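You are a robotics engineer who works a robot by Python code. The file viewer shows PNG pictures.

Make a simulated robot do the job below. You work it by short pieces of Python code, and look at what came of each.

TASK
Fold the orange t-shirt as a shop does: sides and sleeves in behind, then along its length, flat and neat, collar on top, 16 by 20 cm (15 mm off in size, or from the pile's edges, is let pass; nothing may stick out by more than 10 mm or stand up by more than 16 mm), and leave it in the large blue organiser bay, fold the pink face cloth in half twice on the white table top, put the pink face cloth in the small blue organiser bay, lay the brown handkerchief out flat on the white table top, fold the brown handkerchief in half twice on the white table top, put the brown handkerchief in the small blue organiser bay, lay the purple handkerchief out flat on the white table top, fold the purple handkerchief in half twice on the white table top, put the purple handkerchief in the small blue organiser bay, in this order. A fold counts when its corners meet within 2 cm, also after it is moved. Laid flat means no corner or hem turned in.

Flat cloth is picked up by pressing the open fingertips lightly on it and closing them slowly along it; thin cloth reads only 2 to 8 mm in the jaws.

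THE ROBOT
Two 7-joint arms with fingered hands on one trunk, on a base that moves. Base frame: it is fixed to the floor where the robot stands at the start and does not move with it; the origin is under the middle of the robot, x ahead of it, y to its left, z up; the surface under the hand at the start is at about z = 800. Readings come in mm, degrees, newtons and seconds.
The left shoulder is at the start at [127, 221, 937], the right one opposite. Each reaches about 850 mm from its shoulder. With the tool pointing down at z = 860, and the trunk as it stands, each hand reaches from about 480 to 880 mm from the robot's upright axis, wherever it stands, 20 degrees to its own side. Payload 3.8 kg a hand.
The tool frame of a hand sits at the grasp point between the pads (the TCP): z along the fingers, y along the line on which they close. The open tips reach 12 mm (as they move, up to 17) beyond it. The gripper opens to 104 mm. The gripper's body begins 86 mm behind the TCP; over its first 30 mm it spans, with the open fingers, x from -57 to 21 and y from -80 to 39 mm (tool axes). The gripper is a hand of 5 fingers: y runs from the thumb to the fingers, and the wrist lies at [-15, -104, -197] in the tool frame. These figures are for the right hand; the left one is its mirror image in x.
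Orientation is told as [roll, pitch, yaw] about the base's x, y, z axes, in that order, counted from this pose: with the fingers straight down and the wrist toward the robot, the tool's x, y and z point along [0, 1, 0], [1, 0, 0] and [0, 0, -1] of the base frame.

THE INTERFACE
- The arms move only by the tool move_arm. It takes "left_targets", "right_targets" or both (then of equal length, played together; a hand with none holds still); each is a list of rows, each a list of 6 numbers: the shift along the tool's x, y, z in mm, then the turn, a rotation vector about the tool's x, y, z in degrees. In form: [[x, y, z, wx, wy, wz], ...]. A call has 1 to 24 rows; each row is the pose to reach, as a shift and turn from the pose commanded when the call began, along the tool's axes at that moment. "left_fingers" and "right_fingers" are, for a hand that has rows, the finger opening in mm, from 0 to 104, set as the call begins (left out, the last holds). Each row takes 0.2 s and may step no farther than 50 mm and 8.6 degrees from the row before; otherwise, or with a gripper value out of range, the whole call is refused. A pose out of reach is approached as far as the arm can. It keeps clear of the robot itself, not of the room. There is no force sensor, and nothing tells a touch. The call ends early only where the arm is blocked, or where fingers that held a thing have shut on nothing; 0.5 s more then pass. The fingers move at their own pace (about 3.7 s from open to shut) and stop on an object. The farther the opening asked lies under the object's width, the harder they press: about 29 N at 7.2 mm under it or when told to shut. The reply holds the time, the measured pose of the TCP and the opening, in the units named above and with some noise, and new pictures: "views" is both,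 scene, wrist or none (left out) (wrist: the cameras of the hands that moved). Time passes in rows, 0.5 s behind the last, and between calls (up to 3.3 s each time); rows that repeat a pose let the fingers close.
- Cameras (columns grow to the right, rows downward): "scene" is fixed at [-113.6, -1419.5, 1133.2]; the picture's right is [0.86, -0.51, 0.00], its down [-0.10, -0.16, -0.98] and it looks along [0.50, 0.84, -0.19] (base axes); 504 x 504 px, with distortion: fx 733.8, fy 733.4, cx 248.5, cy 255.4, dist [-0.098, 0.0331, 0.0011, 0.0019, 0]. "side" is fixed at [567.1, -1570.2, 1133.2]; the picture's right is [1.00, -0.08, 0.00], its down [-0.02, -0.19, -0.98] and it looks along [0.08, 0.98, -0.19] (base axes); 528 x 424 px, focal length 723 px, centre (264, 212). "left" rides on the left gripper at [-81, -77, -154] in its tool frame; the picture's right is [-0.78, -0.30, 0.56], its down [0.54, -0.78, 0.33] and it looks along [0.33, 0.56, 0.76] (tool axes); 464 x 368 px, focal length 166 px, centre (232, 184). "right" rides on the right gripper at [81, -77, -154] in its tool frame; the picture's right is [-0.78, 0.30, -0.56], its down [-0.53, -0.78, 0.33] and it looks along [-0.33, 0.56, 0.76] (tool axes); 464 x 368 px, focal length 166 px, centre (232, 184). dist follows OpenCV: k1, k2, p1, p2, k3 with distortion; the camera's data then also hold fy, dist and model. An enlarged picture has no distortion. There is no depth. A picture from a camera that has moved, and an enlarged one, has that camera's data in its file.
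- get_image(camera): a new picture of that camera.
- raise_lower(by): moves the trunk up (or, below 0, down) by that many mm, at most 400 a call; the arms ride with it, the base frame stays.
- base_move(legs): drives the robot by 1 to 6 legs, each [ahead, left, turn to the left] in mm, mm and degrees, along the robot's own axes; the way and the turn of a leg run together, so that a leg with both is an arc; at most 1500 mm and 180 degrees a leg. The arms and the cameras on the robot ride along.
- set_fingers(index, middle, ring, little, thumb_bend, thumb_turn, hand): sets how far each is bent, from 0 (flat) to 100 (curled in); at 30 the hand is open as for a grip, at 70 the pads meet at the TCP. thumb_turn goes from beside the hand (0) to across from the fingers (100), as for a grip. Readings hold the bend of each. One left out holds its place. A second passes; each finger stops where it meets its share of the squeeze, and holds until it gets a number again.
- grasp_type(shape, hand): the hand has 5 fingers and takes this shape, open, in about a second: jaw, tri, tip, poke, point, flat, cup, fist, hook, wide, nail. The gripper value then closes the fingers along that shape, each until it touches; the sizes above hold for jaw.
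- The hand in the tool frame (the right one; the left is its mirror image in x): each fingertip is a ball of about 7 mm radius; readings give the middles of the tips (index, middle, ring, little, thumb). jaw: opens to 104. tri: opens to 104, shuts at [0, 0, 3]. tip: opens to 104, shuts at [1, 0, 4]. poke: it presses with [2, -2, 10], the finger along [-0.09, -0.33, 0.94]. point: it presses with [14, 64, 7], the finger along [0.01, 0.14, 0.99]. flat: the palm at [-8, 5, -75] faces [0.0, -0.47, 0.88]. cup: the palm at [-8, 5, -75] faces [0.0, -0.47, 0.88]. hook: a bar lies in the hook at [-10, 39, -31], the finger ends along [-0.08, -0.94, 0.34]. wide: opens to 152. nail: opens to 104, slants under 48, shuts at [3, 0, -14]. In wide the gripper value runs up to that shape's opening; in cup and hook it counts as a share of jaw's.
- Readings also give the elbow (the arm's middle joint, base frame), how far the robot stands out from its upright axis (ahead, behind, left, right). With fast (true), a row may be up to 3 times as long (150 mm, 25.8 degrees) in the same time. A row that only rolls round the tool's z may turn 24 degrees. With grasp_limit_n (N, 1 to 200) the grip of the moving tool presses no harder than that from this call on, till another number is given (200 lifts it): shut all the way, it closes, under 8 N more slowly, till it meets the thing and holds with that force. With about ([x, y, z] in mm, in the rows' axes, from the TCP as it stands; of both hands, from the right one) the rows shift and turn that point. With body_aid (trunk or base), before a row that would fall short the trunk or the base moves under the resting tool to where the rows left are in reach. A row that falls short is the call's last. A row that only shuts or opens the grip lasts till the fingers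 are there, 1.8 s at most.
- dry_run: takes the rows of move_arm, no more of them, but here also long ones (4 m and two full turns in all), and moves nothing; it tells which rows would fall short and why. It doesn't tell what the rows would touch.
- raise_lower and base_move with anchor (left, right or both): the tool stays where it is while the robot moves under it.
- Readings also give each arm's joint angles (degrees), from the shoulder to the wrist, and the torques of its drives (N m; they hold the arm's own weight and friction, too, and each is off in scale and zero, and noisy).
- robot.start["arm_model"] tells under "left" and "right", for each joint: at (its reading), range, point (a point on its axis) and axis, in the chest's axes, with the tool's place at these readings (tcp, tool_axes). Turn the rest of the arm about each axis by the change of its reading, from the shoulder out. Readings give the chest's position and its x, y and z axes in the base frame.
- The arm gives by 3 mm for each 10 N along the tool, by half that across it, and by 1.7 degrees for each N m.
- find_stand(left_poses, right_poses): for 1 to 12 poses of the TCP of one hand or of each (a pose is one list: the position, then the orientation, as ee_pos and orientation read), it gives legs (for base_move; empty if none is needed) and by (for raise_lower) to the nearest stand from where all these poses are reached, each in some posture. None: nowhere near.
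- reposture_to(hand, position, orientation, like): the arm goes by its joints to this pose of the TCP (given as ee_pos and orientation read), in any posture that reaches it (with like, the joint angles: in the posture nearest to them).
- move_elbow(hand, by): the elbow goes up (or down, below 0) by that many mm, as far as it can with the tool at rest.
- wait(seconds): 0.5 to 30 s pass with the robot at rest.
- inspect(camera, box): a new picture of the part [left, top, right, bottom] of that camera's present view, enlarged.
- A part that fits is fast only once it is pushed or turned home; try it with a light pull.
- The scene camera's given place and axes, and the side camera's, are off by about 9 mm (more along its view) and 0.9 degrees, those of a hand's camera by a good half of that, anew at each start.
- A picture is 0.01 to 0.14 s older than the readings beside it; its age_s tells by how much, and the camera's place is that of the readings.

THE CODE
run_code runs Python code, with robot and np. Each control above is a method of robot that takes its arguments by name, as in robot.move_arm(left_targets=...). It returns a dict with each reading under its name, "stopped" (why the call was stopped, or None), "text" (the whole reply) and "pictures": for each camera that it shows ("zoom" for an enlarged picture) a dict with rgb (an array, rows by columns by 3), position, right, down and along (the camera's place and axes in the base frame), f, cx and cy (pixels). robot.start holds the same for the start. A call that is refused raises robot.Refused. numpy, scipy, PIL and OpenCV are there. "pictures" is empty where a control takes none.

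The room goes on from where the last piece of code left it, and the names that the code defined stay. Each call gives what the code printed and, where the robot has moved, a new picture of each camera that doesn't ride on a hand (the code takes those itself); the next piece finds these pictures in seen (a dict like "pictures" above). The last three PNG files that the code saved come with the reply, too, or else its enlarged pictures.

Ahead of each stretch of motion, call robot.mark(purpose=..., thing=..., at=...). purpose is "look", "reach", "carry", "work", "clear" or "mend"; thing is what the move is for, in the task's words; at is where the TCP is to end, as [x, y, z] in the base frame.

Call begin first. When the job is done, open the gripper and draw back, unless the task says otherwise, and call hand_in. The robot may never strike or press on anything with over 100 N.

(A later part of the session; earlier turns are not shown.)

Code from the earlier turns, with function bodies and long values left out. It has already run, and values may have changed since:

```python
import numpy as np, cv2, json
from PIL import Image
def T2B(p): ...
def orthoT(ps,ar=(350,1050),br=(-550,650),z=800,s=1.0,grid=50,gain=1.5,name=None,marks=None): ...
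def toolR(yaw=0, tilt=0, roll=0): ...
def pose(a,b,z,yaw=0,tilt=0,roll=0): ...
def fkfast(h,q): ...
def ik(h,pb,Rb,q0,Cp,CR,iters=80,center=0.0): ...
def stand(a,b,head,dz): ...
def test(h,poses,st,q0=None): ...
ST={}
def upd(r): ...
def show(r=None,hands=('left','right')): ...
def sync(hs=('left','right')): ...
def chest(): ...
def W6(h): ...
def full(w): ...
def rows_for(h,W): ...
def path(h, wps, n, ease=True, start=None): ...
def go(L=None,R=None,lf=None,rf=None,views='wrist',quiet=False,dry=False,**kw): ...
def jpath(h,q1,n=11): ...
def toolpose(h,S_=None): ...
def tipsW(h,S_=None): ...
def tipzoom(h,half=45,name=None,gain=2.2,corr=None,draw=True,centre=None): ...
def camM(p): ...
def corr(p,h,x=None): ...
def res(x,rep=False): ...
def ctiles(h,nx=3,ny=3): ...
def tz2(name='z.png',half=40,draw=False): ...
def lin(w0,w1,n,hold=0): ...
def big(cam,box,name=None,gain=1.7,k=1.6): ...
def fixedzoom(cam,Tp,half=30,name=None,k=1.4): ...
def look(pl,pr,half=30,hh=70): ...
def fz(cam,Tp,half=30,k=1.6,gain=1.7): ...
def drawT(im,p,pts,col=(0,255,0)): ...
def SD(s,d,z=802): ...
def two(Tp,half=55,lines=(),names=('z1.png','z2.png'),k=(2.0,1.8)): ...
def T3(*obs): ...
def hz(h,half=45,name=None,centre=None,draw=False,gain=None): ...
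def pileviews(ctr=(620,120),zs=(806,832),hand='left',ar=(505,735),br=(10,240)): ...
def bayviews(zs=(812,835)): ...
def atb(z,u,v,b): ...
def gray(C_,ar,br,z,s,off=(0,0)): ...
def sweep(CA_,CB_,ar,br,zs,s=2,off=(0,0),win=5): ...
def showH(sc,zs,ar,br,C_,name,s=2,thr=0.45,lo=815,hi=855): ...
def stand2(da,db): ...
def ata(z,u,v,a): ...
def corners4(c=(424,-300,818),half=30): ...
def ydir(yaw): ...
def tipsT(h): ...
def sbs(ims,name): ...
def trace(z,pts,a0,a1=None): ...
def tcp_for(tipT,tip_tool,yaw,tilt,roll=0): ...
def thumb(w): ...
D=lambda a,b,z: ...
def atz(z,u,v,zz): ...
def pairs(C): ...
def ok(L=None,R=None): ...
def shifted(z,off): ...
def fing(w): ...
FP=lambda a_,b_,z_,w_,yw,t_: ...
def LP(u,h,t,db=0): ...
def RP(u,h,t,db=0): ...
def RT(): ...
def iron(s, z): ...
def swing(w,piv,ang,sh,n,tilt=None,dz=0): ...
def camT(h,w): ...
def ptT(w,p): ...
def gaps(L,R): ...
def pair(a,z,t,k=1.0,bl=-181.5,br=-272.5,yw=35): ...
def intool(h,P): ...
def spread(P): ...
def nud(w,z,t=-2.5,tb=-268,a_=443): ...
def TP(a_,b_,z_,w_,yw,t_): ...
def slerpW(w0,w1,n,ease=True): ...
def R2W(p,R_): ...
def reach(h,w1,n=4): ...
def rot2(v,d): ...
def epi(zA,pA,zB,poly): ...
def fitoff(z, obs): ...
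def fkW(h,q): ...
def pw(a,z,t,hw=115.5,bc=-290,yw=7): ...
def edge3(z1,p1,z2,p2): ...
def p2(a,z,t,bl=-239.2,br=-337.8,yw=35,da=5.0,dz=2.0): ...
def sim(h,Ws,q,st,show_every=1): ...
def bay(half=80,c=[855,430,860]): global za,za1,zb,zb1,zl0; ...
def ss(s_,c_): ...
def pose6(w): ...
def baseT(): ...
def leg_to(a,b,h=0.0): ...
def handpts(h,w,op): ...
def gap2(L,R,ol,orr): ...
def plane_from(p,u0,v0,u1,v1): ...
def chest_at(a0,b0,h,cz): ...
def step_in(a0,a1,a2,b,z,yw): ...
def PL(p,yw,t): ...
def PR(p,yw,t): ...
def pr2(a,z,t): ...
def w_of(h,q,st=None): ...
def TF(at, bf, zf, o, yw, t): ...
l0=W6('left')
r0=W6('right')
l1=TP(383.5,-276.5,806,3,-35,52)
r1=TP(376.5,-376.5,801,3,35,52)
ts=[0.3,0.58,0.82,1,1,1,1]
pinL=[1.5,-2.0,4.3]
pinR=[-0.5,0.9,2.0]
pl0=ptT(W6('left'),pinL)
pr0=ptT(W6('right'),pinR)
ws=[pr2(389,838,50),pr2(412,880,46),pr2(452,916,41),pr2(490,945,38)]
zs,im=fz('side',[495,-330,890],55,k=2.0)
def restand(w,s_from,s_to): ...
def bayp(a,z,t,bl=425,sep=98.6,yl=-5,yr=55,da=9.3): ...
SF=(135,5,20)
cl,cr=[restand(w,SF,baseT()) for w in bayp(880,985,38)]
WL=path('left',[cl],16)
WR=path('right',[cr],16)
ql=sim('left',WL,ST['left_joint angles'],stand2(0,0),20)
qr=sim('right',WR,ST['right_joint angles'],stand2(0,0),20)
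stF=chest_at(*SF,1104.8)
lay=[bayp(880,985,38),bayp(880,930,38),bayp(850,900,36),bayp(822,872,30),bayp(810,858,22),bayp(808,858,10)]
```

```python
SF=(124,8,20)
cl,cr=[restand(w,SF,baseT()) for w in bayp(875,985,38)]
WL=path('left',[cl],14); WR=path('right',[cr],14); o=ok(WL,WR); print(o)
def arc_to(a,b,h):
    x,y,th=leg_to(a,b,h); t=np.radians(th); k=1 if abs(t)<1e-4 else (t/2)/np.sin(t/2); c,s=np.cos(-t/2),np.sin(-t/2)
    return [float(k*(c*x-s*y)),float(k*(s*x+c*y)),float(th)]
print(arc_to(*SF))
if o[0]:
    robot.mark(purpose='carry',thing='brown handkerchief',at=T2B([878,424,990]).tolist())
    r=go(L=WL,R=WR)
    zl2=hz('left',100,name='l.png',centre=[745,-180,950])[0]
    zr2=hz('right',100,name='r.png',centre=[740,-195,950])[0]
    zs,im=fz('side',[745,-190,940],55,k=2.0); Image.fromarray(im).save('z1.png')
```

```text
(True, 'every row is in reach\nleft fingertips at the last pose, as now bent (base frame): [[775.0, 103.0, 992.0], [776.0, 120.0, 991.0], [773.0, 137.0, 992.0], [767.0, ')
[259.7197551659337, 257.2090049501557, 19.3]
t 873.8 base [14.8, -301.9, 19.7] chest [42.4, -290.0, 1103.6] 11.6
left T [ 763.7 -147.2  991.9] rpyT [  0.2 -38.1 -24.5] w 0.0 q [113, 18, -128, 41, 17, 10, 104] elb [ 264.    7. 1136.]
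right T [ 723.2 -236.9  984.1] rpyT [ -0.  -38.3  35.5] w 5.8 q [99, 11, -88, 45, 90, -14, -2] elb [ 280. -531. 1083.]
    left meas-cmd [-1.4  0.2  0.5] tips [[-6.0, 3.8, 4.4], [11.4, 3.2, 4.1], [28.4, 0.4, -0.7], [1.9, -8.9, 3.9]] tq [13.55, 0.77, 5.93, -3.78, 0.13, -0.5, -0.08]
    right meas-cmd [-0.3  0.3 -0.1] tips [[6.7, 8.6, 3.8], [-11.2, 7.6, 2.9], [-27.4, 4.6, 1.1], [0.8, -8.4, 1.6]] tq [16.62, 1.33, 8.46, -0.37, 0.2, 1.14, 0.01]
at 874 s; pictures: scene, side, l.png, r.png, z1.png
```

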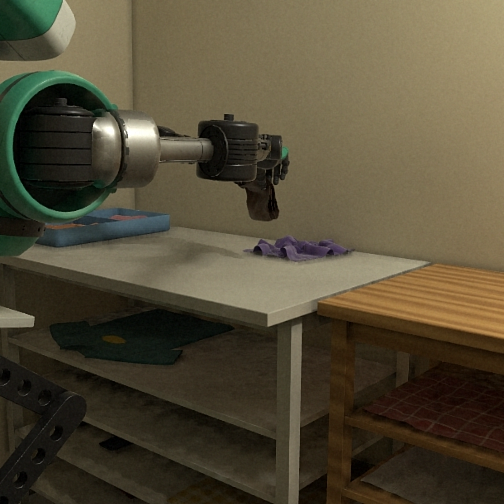

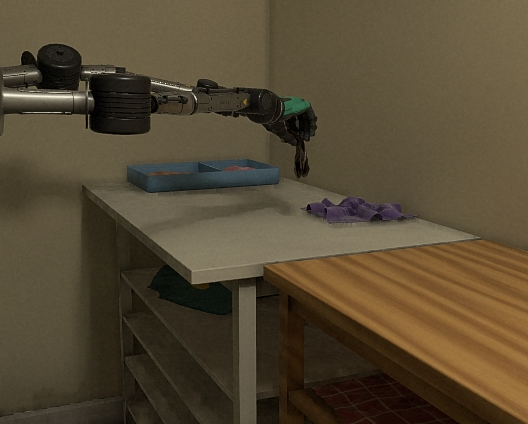

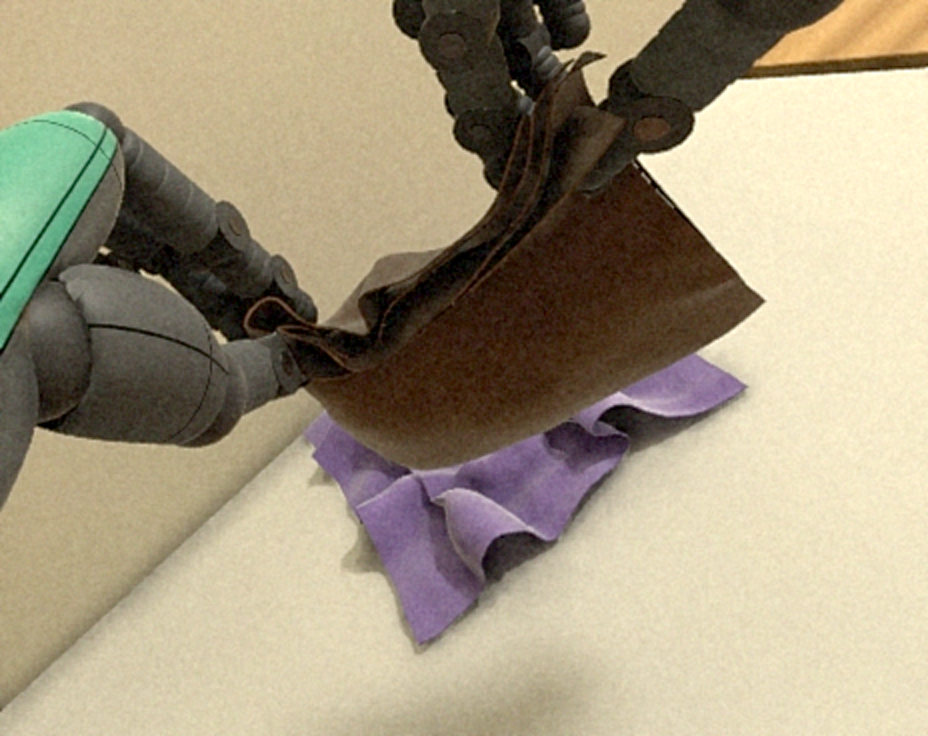

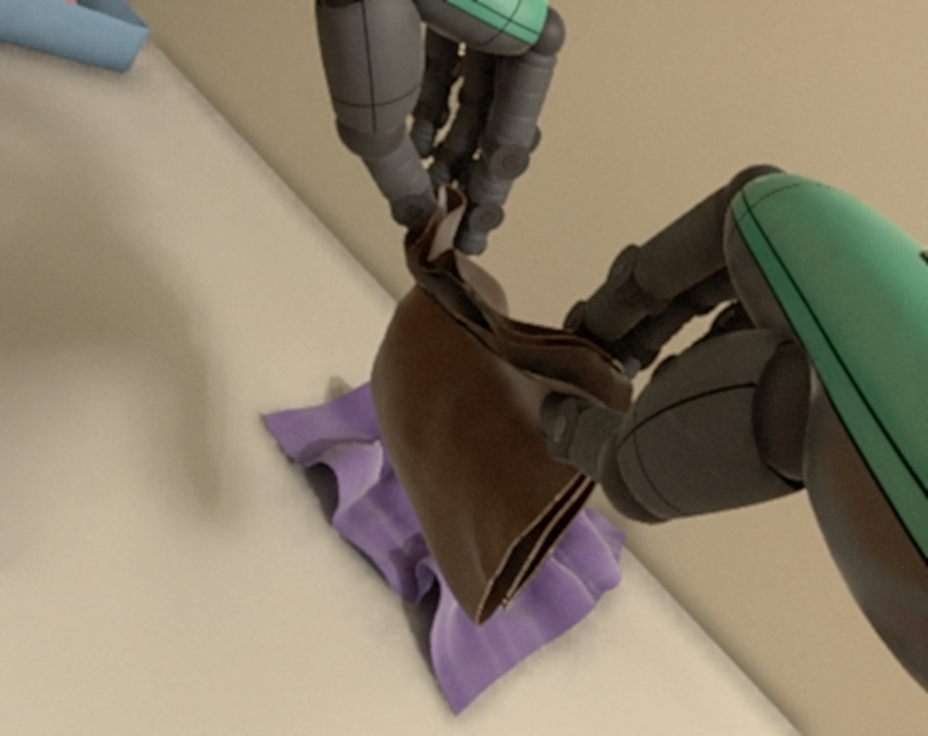

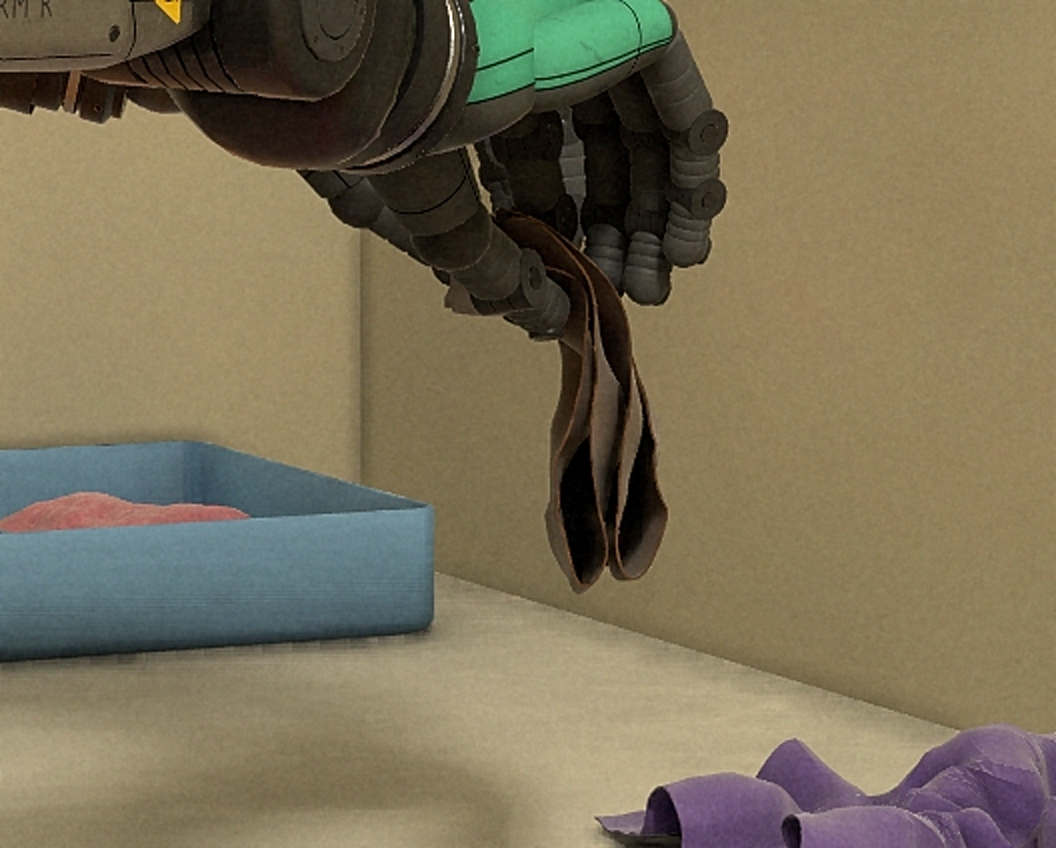

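```python
purL=ctiles('left'); purR=ctiles('right')
r=robot.base_move(legs=[arc_to(*SF)]); show(r); sync(); print(baseT(),ST['stands out'])
zl2=hz('left',130,name='l.png',centre=[865,385,900])[0]
zr2=hz('right',130,name='r.png',centre=[865,375,900])[0]
za,ia=fz('side',[860,380,905],45,k=2.0,gain=2.2); Image.fromarray(ia).save('z1.png')
```

```text
t 877.2 base [119.7, 48.2, 38.0] chest [140.9, 62.3, 1104.0] 11.5
left T [883.1 408.4 993.4] rpyT [  0.3 -38.2  -5.8] w 0.0 q [113, 18, -128, 41, 17, 10, 104] elb [ 360.  395. 1137.]
right T [873.2 310.7 985.6] rpyT [  0.1 -38.1  54.6] w 5.8 q [98, 10, -87, 44, 92, -14, -6] elb [ 548. -108. 1081.]
(np.float64(128.87095854407318), np.float64(6.60348725536542), np.float64(19.0)) [870.0, 370.0, 360.0, 330.0]
at 878 s; pictures: scene, side, l.png, r.png, z1.png
```

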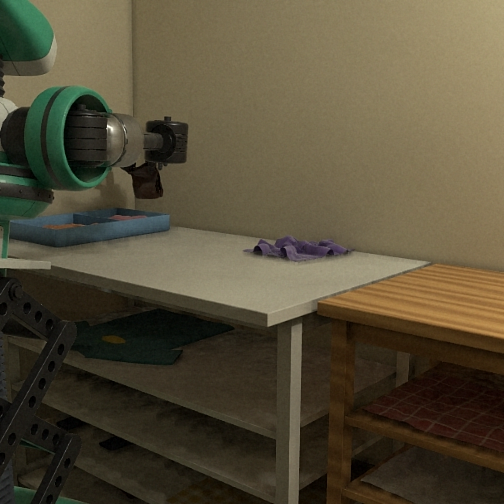

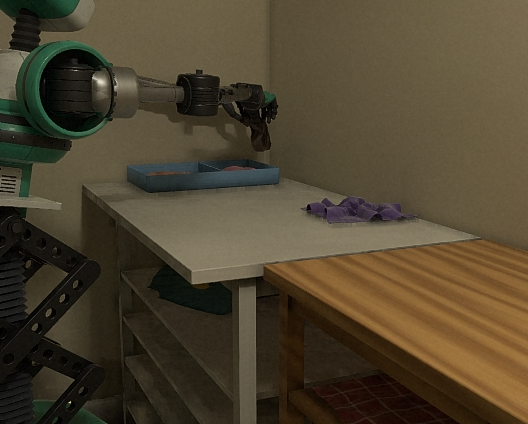

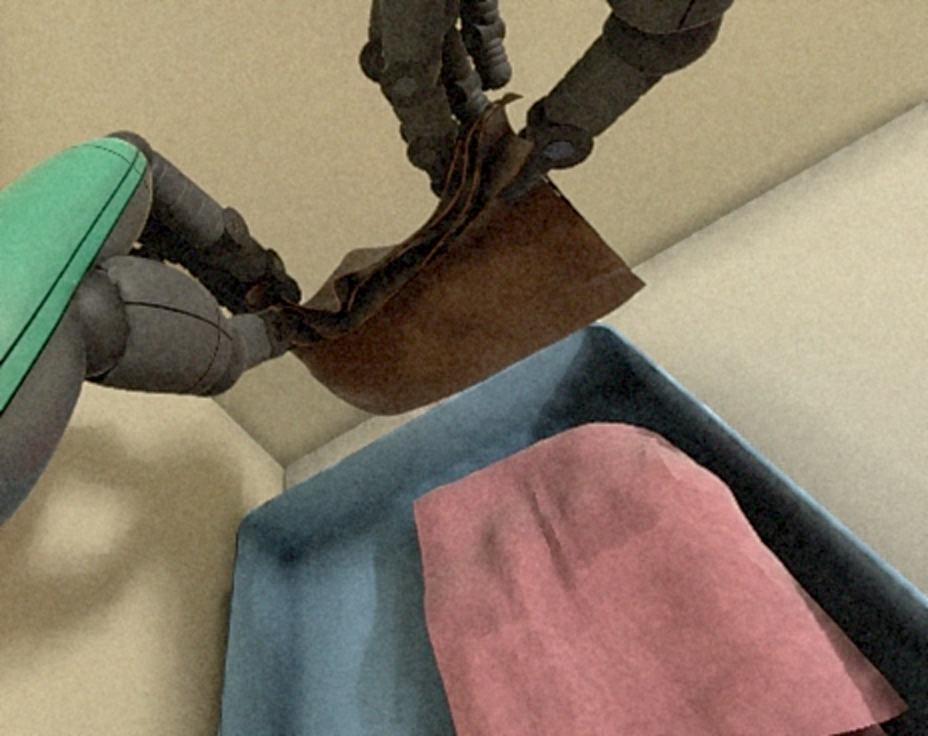

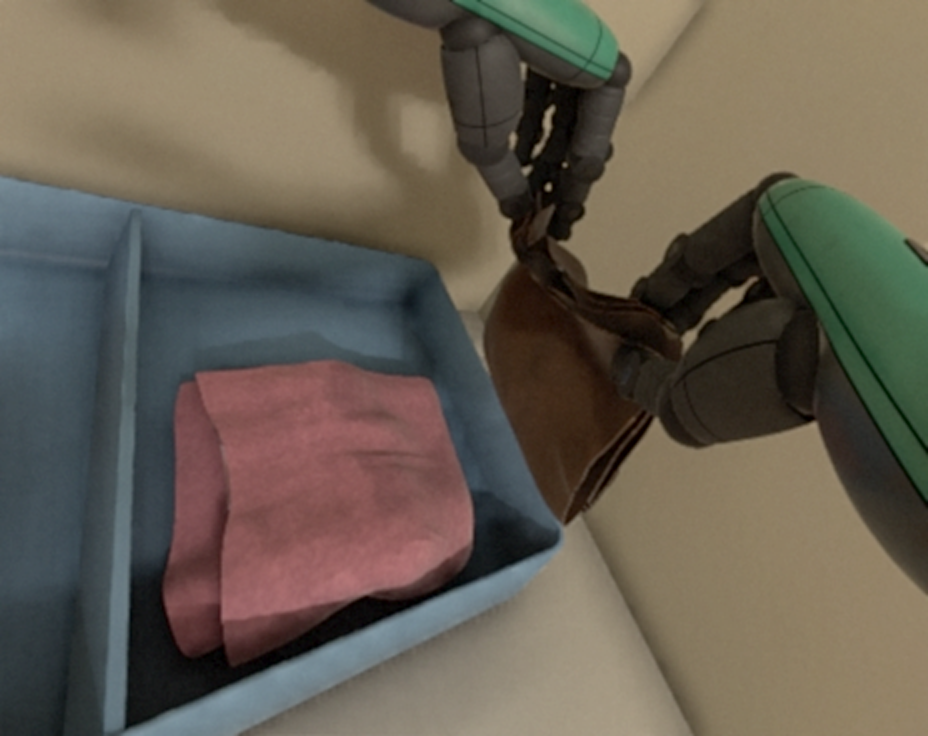

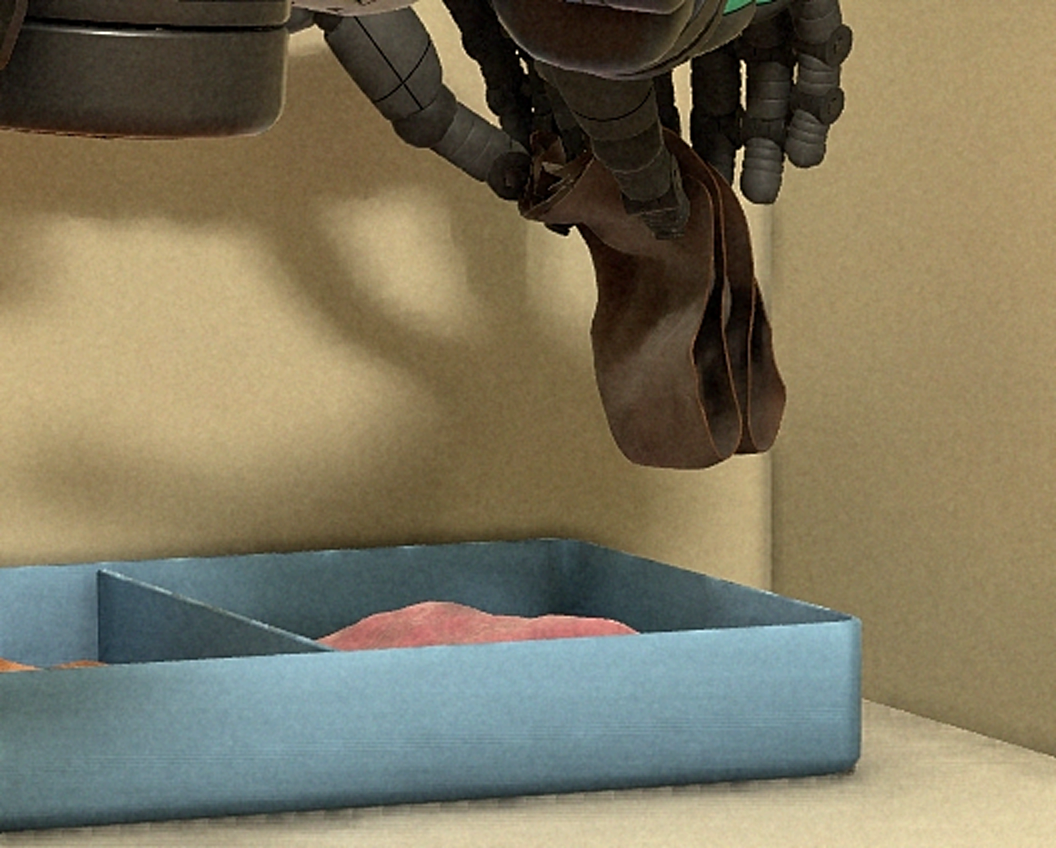

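```python
tl=ctiles('left'); tr=ctiles('right')
a_=orthoT(tl,(740,960),(280,570),z=855,s=3.0,grid=20,gain=2.4); b_=orthoT(tr,(740,960),(280,570),z=851,s=3.0,grid=20,gain=2.4)
Image.fromarray(np.vstack([a_,b_])).save('o.png')
zl3=hz('left',75,name='l.png',centre=[795,380,835])[0]
zr3=hz('right',75,name='r.png',centre=[790,375,832])[0]
```

```text
at 878 s; pictures: o.png, l.png, r.png
```

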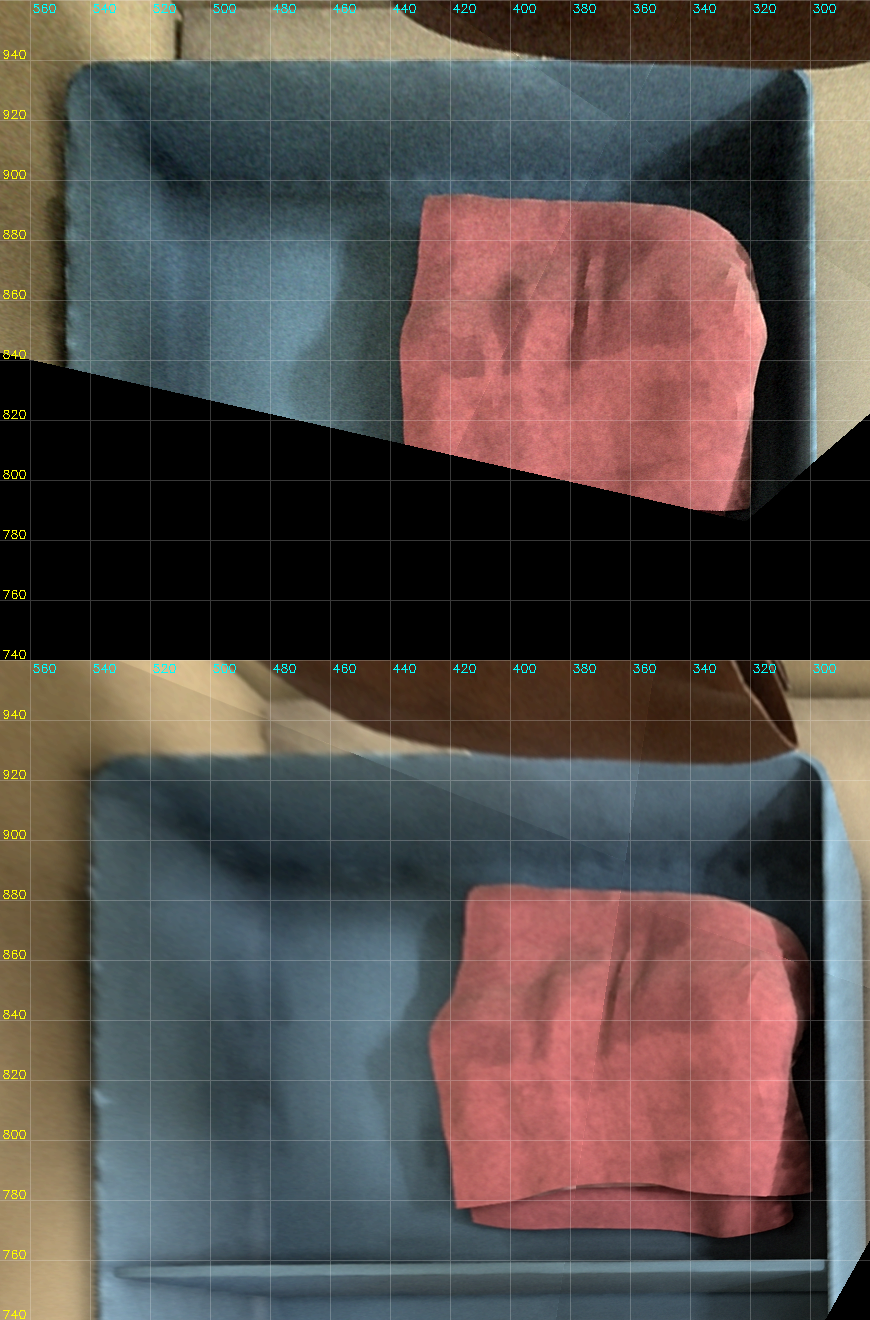

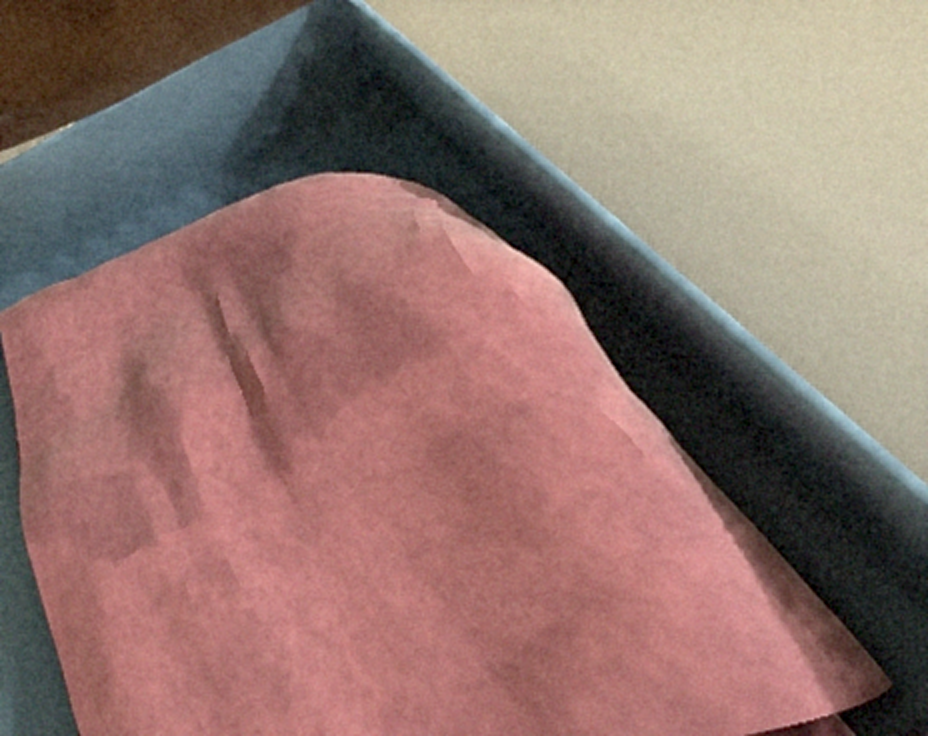

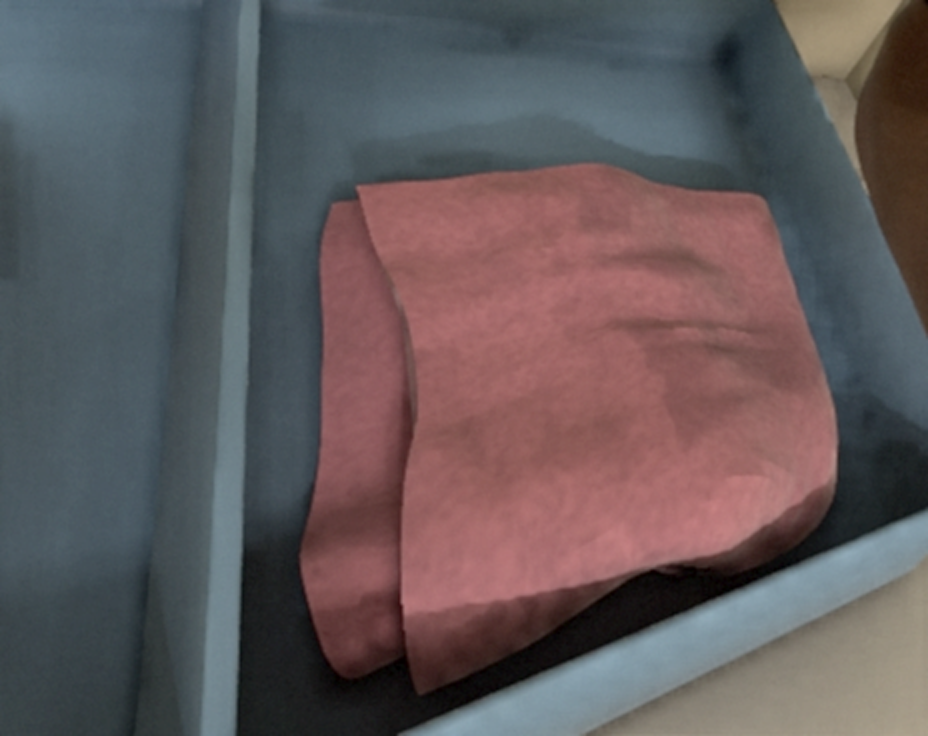

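```python
def bl_(aL,zL,t,**k): return bayp(aL-4.65,zL-1.8,t,bl=429,sep=100.6,**k)
ws=[bl_(890,960,38),bl_(888,929,38),bl_(862,922,38),bl_(838,908,37),bl_(820,888,35)]
WL=path('left',[w[0] for w in ws],14); WR=path('right',[w[1] for w in ws],14)
print([round(float(np.linalg.norm(ptT(l,pinL)-ptT(r_,pinR)-[10,6.5,3.6])),1) for l,r_ in zip(WL,WR)])
o=ok(WL,WR); print(o,gap2(WL,WR,5,5))
ql=sim('left',WL,ST['left_joint angles'],stand2(0,0),7); qr=sim('right',WR,ST['right_joint angles'],stand2(0,0),7)
```

```text
[91.8, 92.4, 93.2, 94.1, 94.1, 94.1, 94.1, 94.1, 94.1, 94.1, 94.1, 94.1, 94.1, 94.1]
(True, 'every row is in reach\nleft fingertips at the last pose, as now bent (base frame): [[642.0, 667.0, 891.0], [637.0, 684.0, 890.0], [628.0, 699.0, 892.0], [619.0, ') [81, 82, 83, 84, 84, 84, 84, 84, 84, 84, 83, 83, 83, 83]
[885. 414. 989.  -6.  38.   0.] err 0 0 [ 112.   18. -127.   38.   17.   11.  104.] elb [ 363.  391. 1131.] wr [ 683.  448. 1080.]
[862. 428. 927.  -5.  38.   0.] err 0 0 [ 104.   26. -114.   46.   17.    6.   89.] elb [ 342.  422. 1095.] wr [ 660.  460. 1018.]
[819. 428. 893.  -5.  35.   0.] err 0 0 [ 102.   36. -112.   62.   16.    0.   85.] elb [ 307.  458. 1090.] wr [622. 460. 994.]
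[875. 315. 981.  55.  38.   0.] err 0 0 [ 97.   9. -85.  41.  94. -15. -11.] elb [ 544. -100. 1076.] wr [ 770.  140. 1072.]
[851. 327. 919.  55.  38.   0.] err 0 0 [ 95.   9. -96.  46.  77.  -6.  14.] elb [ 544. -102. 1062.] wr [ 747.  152. 1011.]
[809. 327. 886.  55.  35.   0.] err 0 0 [ 84.  13. -80.  59.  42. -17.  33.] elb [ 540. -126. 1016.] wr [708. 156. 987.]
at 878 s; pictures: scene, side
```

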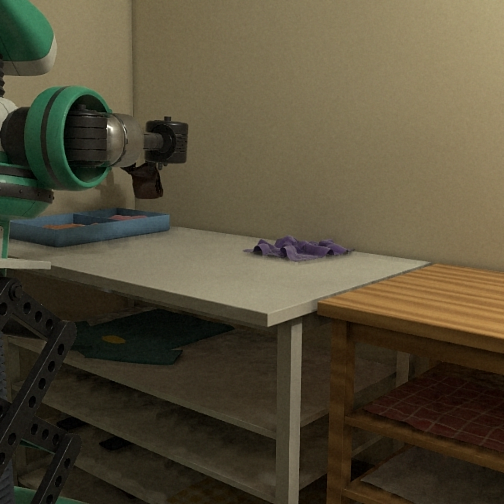

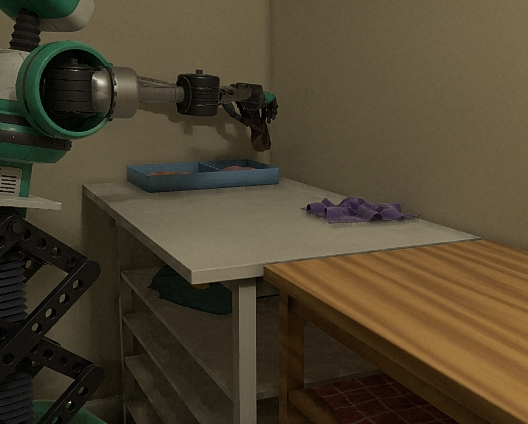

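```python
zr2s=shifted(zr2,[10,6.5,3.6])
T3((zl2,645/2,285/2),(zr2s,566/2,523/2))
print(ptT(W6('left'),pinL).round(),(ptT(W6('right'),pinR)+[10,6.5,3.6]).round())
print(atz(zl2,385/2,413/2,908),atz(zl2,500/2,362/2,908),atb(za,640,465,410),atb(za,715,466,320),atb(za,765,450,320))
```

```text
[894.5 287.  888.7] [array([9.1, 9.7]), array([ 8.7, -5.9])]
[884. 410. 989.] [885. 319. 988.]
[896.9 409.3 908. ] [889.9 353.  908. ] [911. 410. 887.] [899. 320. 896.] [917. 320. 900.]
at 878 s; pictures: none, as the robot has not moved
```

```python
ws=[bl_(885,960,38),bl_(883,929,38),bl_(859,921,38),bl_(837,907,37),bl_(821,887,35)]
WL=path('left',[w[0] for w in ws],14); WR=path('right',[w[1] for w in ws],14)
robot.mark(purpose='carry',thing='brown handkerchief',at=T2B([812,428,862]).tolist())
r=go(L=WL,R=WR)
zl2=hz('left',110,name='l.png',centre=[845,385,860])[0]
zr2=hz('right',110,name='r.png',centre=[835,370,858])[0]
za,ia=fz('side',[850,380,870],32,k=2.0,gain=2.2); Image.fromarray(ia).save('z1.png')
```

```text
t 880.7 base [119.7, 48.5, 38.0] chest [140.8, 63.8, 1104.1] 11.5
left T [820.1 428.9 890.8] rpyT [ -0.1 -35.2  -4.8] w 0.0 q [102, 36, -110, 62, 14, 0, 86] elb [ 307.  460. 1087.]
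right T [811.  328.6 883.1] rpyT [ -0.2 -35.   55.1] w 5.8 q [84, 13, -79, 59, 41, -17, 32] elb [ 539. -124. 1013.]
    left meas-cmd [ 0.1  1.3 -0.9] tips [[-6.0, 3.8, 4.4], [11.4, 3.2, 4.1], [28.4, 0.4, -0.7], [1.9, -8.9, 3.9]] tq [12.36, 0.82, 8.64, -2.24, -0.12, -0.25, -0.04]
    right meas-cmd [ 0.7  1.4 -1.4] tips [[6.7, 8.6, 3.8], [-11.2, 7.6, 2.9], [-27.4, 4.6, 1.1], [0.8, -8.4, 1.6]] tq [16.15, 1.71, 8.97, 2.91, -0.07, 0.76, -0.01]
at 881 s; pictures: scene, side, l.png, r.png, z1.png
```

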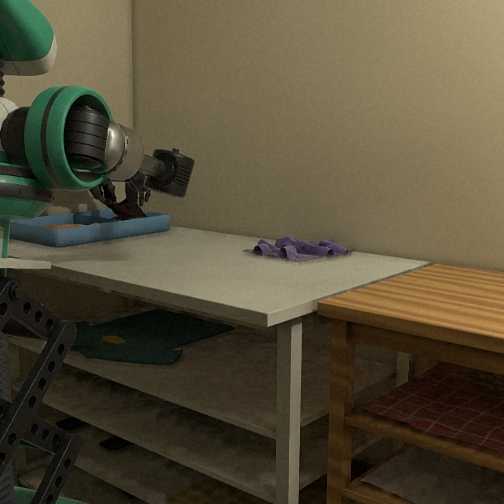

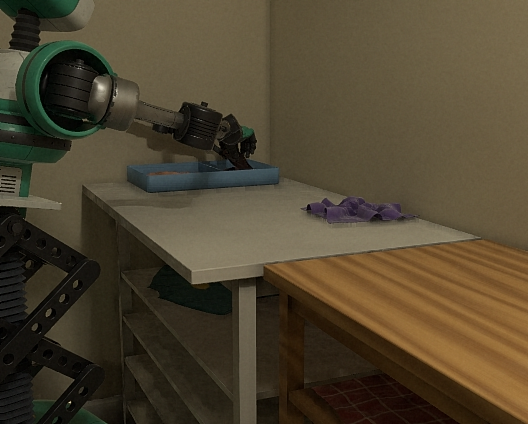

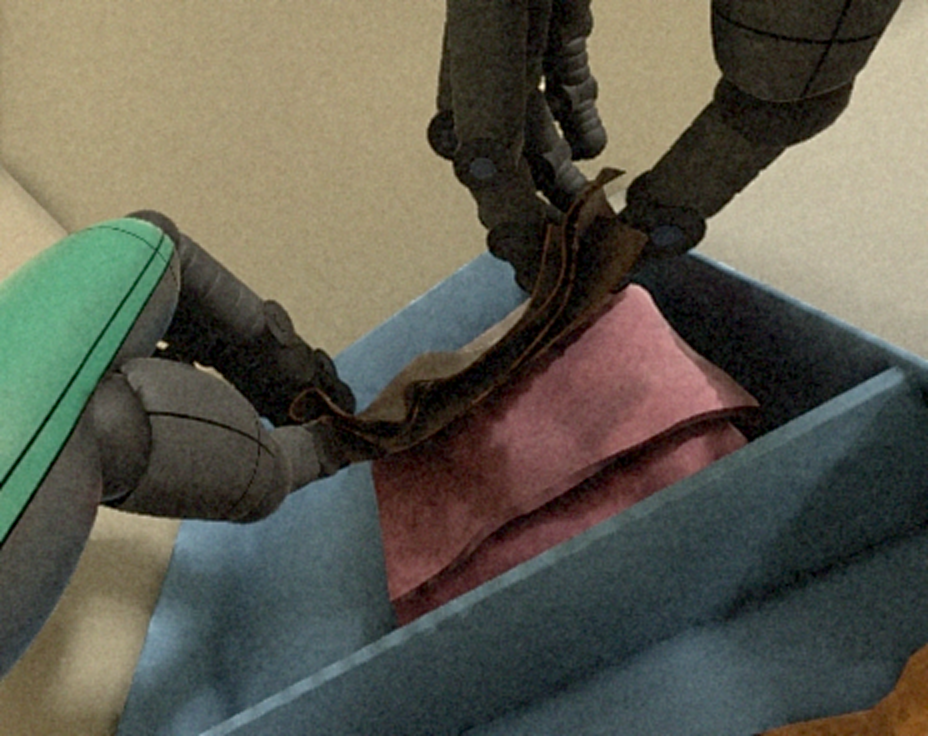

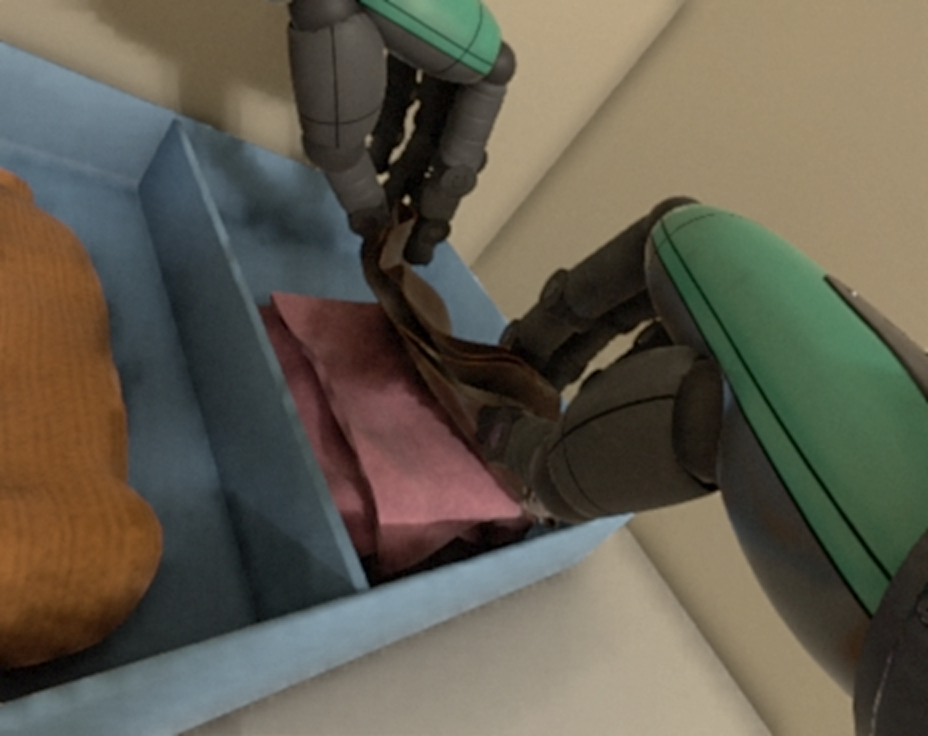

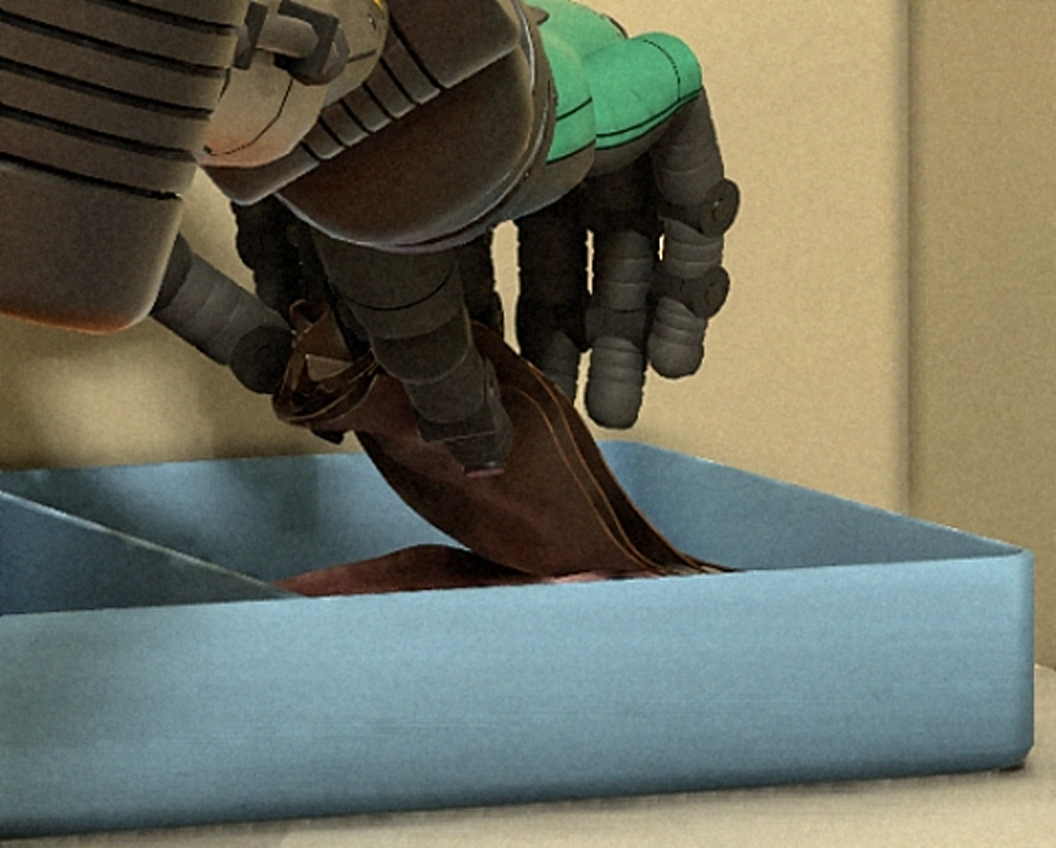

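```python
ws=[bl_(812,872,32),bl_(807,858,28)]
WL=path('left',[w[0] for w in ws],5); WR=path('right',[w[1] for w in ws],5)
print(ok(WL,WR),gap2(WL,WR,5,5)); sim('left',WL,ST['left_joint angles'],stand2(0,0),7)
r=go(L=WL,R=WR)
zl2=hz('left',90,name='l.png',centre=[825,385,850])[0]
zr2=hz('right',90,name='r.png',centre=[815,370,848])[0]
za,ia=fz('side',[840,380,862],30,k=2.0,gain=2.2); Image.fromarray(ia).save('z1.png')
```

```text
(True, 'every row is in reach\nleft fingertips at the last pose, as now bent (base frame): [[630.0, 663.0, 860.0], [625.0, 680.0, 860.0], [617.0, 695.0, 862.0], [608.0, ') [83, 81, 80, 78, 77]
[817. 428. 887.  -5.  34.  -0.] err 0 0 [ 103.   36. -113.   62.   15.   -0.   87.] elb [ 308.  459. 1091.] wr [622. 460. 991.]
[807. 428. 863.  -5.  28.   0.] err 0 0 [ 110.   31. -127.   61.   20.    2.   93.] elb [ 320.  447. 1115.] wr [624. 459. 988.]
t 882.2 base [119.7, 48.5, 38.0] chest [140.9, 63.7, 1104.1] 11.5
left T [807.8 428.5 861.8] rpyT [ -0.1 -28.4  -5. ] w 0.0 q [109, 32, -126, 61, 20, 2, 92] elb [ 320.  448. 1112.]
right T [796.5 328.5 854.9] rpyT [  0.  -28.   54.9] w 5.8 q [85, 11, -83, 57, 49, -22, 28] elb [ 539. -115. 1018.]
    left meas-cmd [ 1.2  1.  -0.9] tips [[-6.0, 3.8, 4.4], [11.0, 3.2, 5.4], [28.4, 0.4, -0.7], [1.9, -8.9, 3.9]] tq [12.62, 1.19, 7.1, -3.03, -0.1, -0.41, -0.08]
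    right meas-cmd [ 0.2  1.2 -0.8] tips [[6.7, 8.6, 3.8], [-11.2, 7.6, 2.9], [-27.4, 4.6, 1.1], [0.8, -8.4, 1.6]] tq [16.25, 1.79, 8.73, 1.95, -0.21, 0.72, 0.01]
at 882 s; pictures: scene, side, l.png, r.png, z1.png
```

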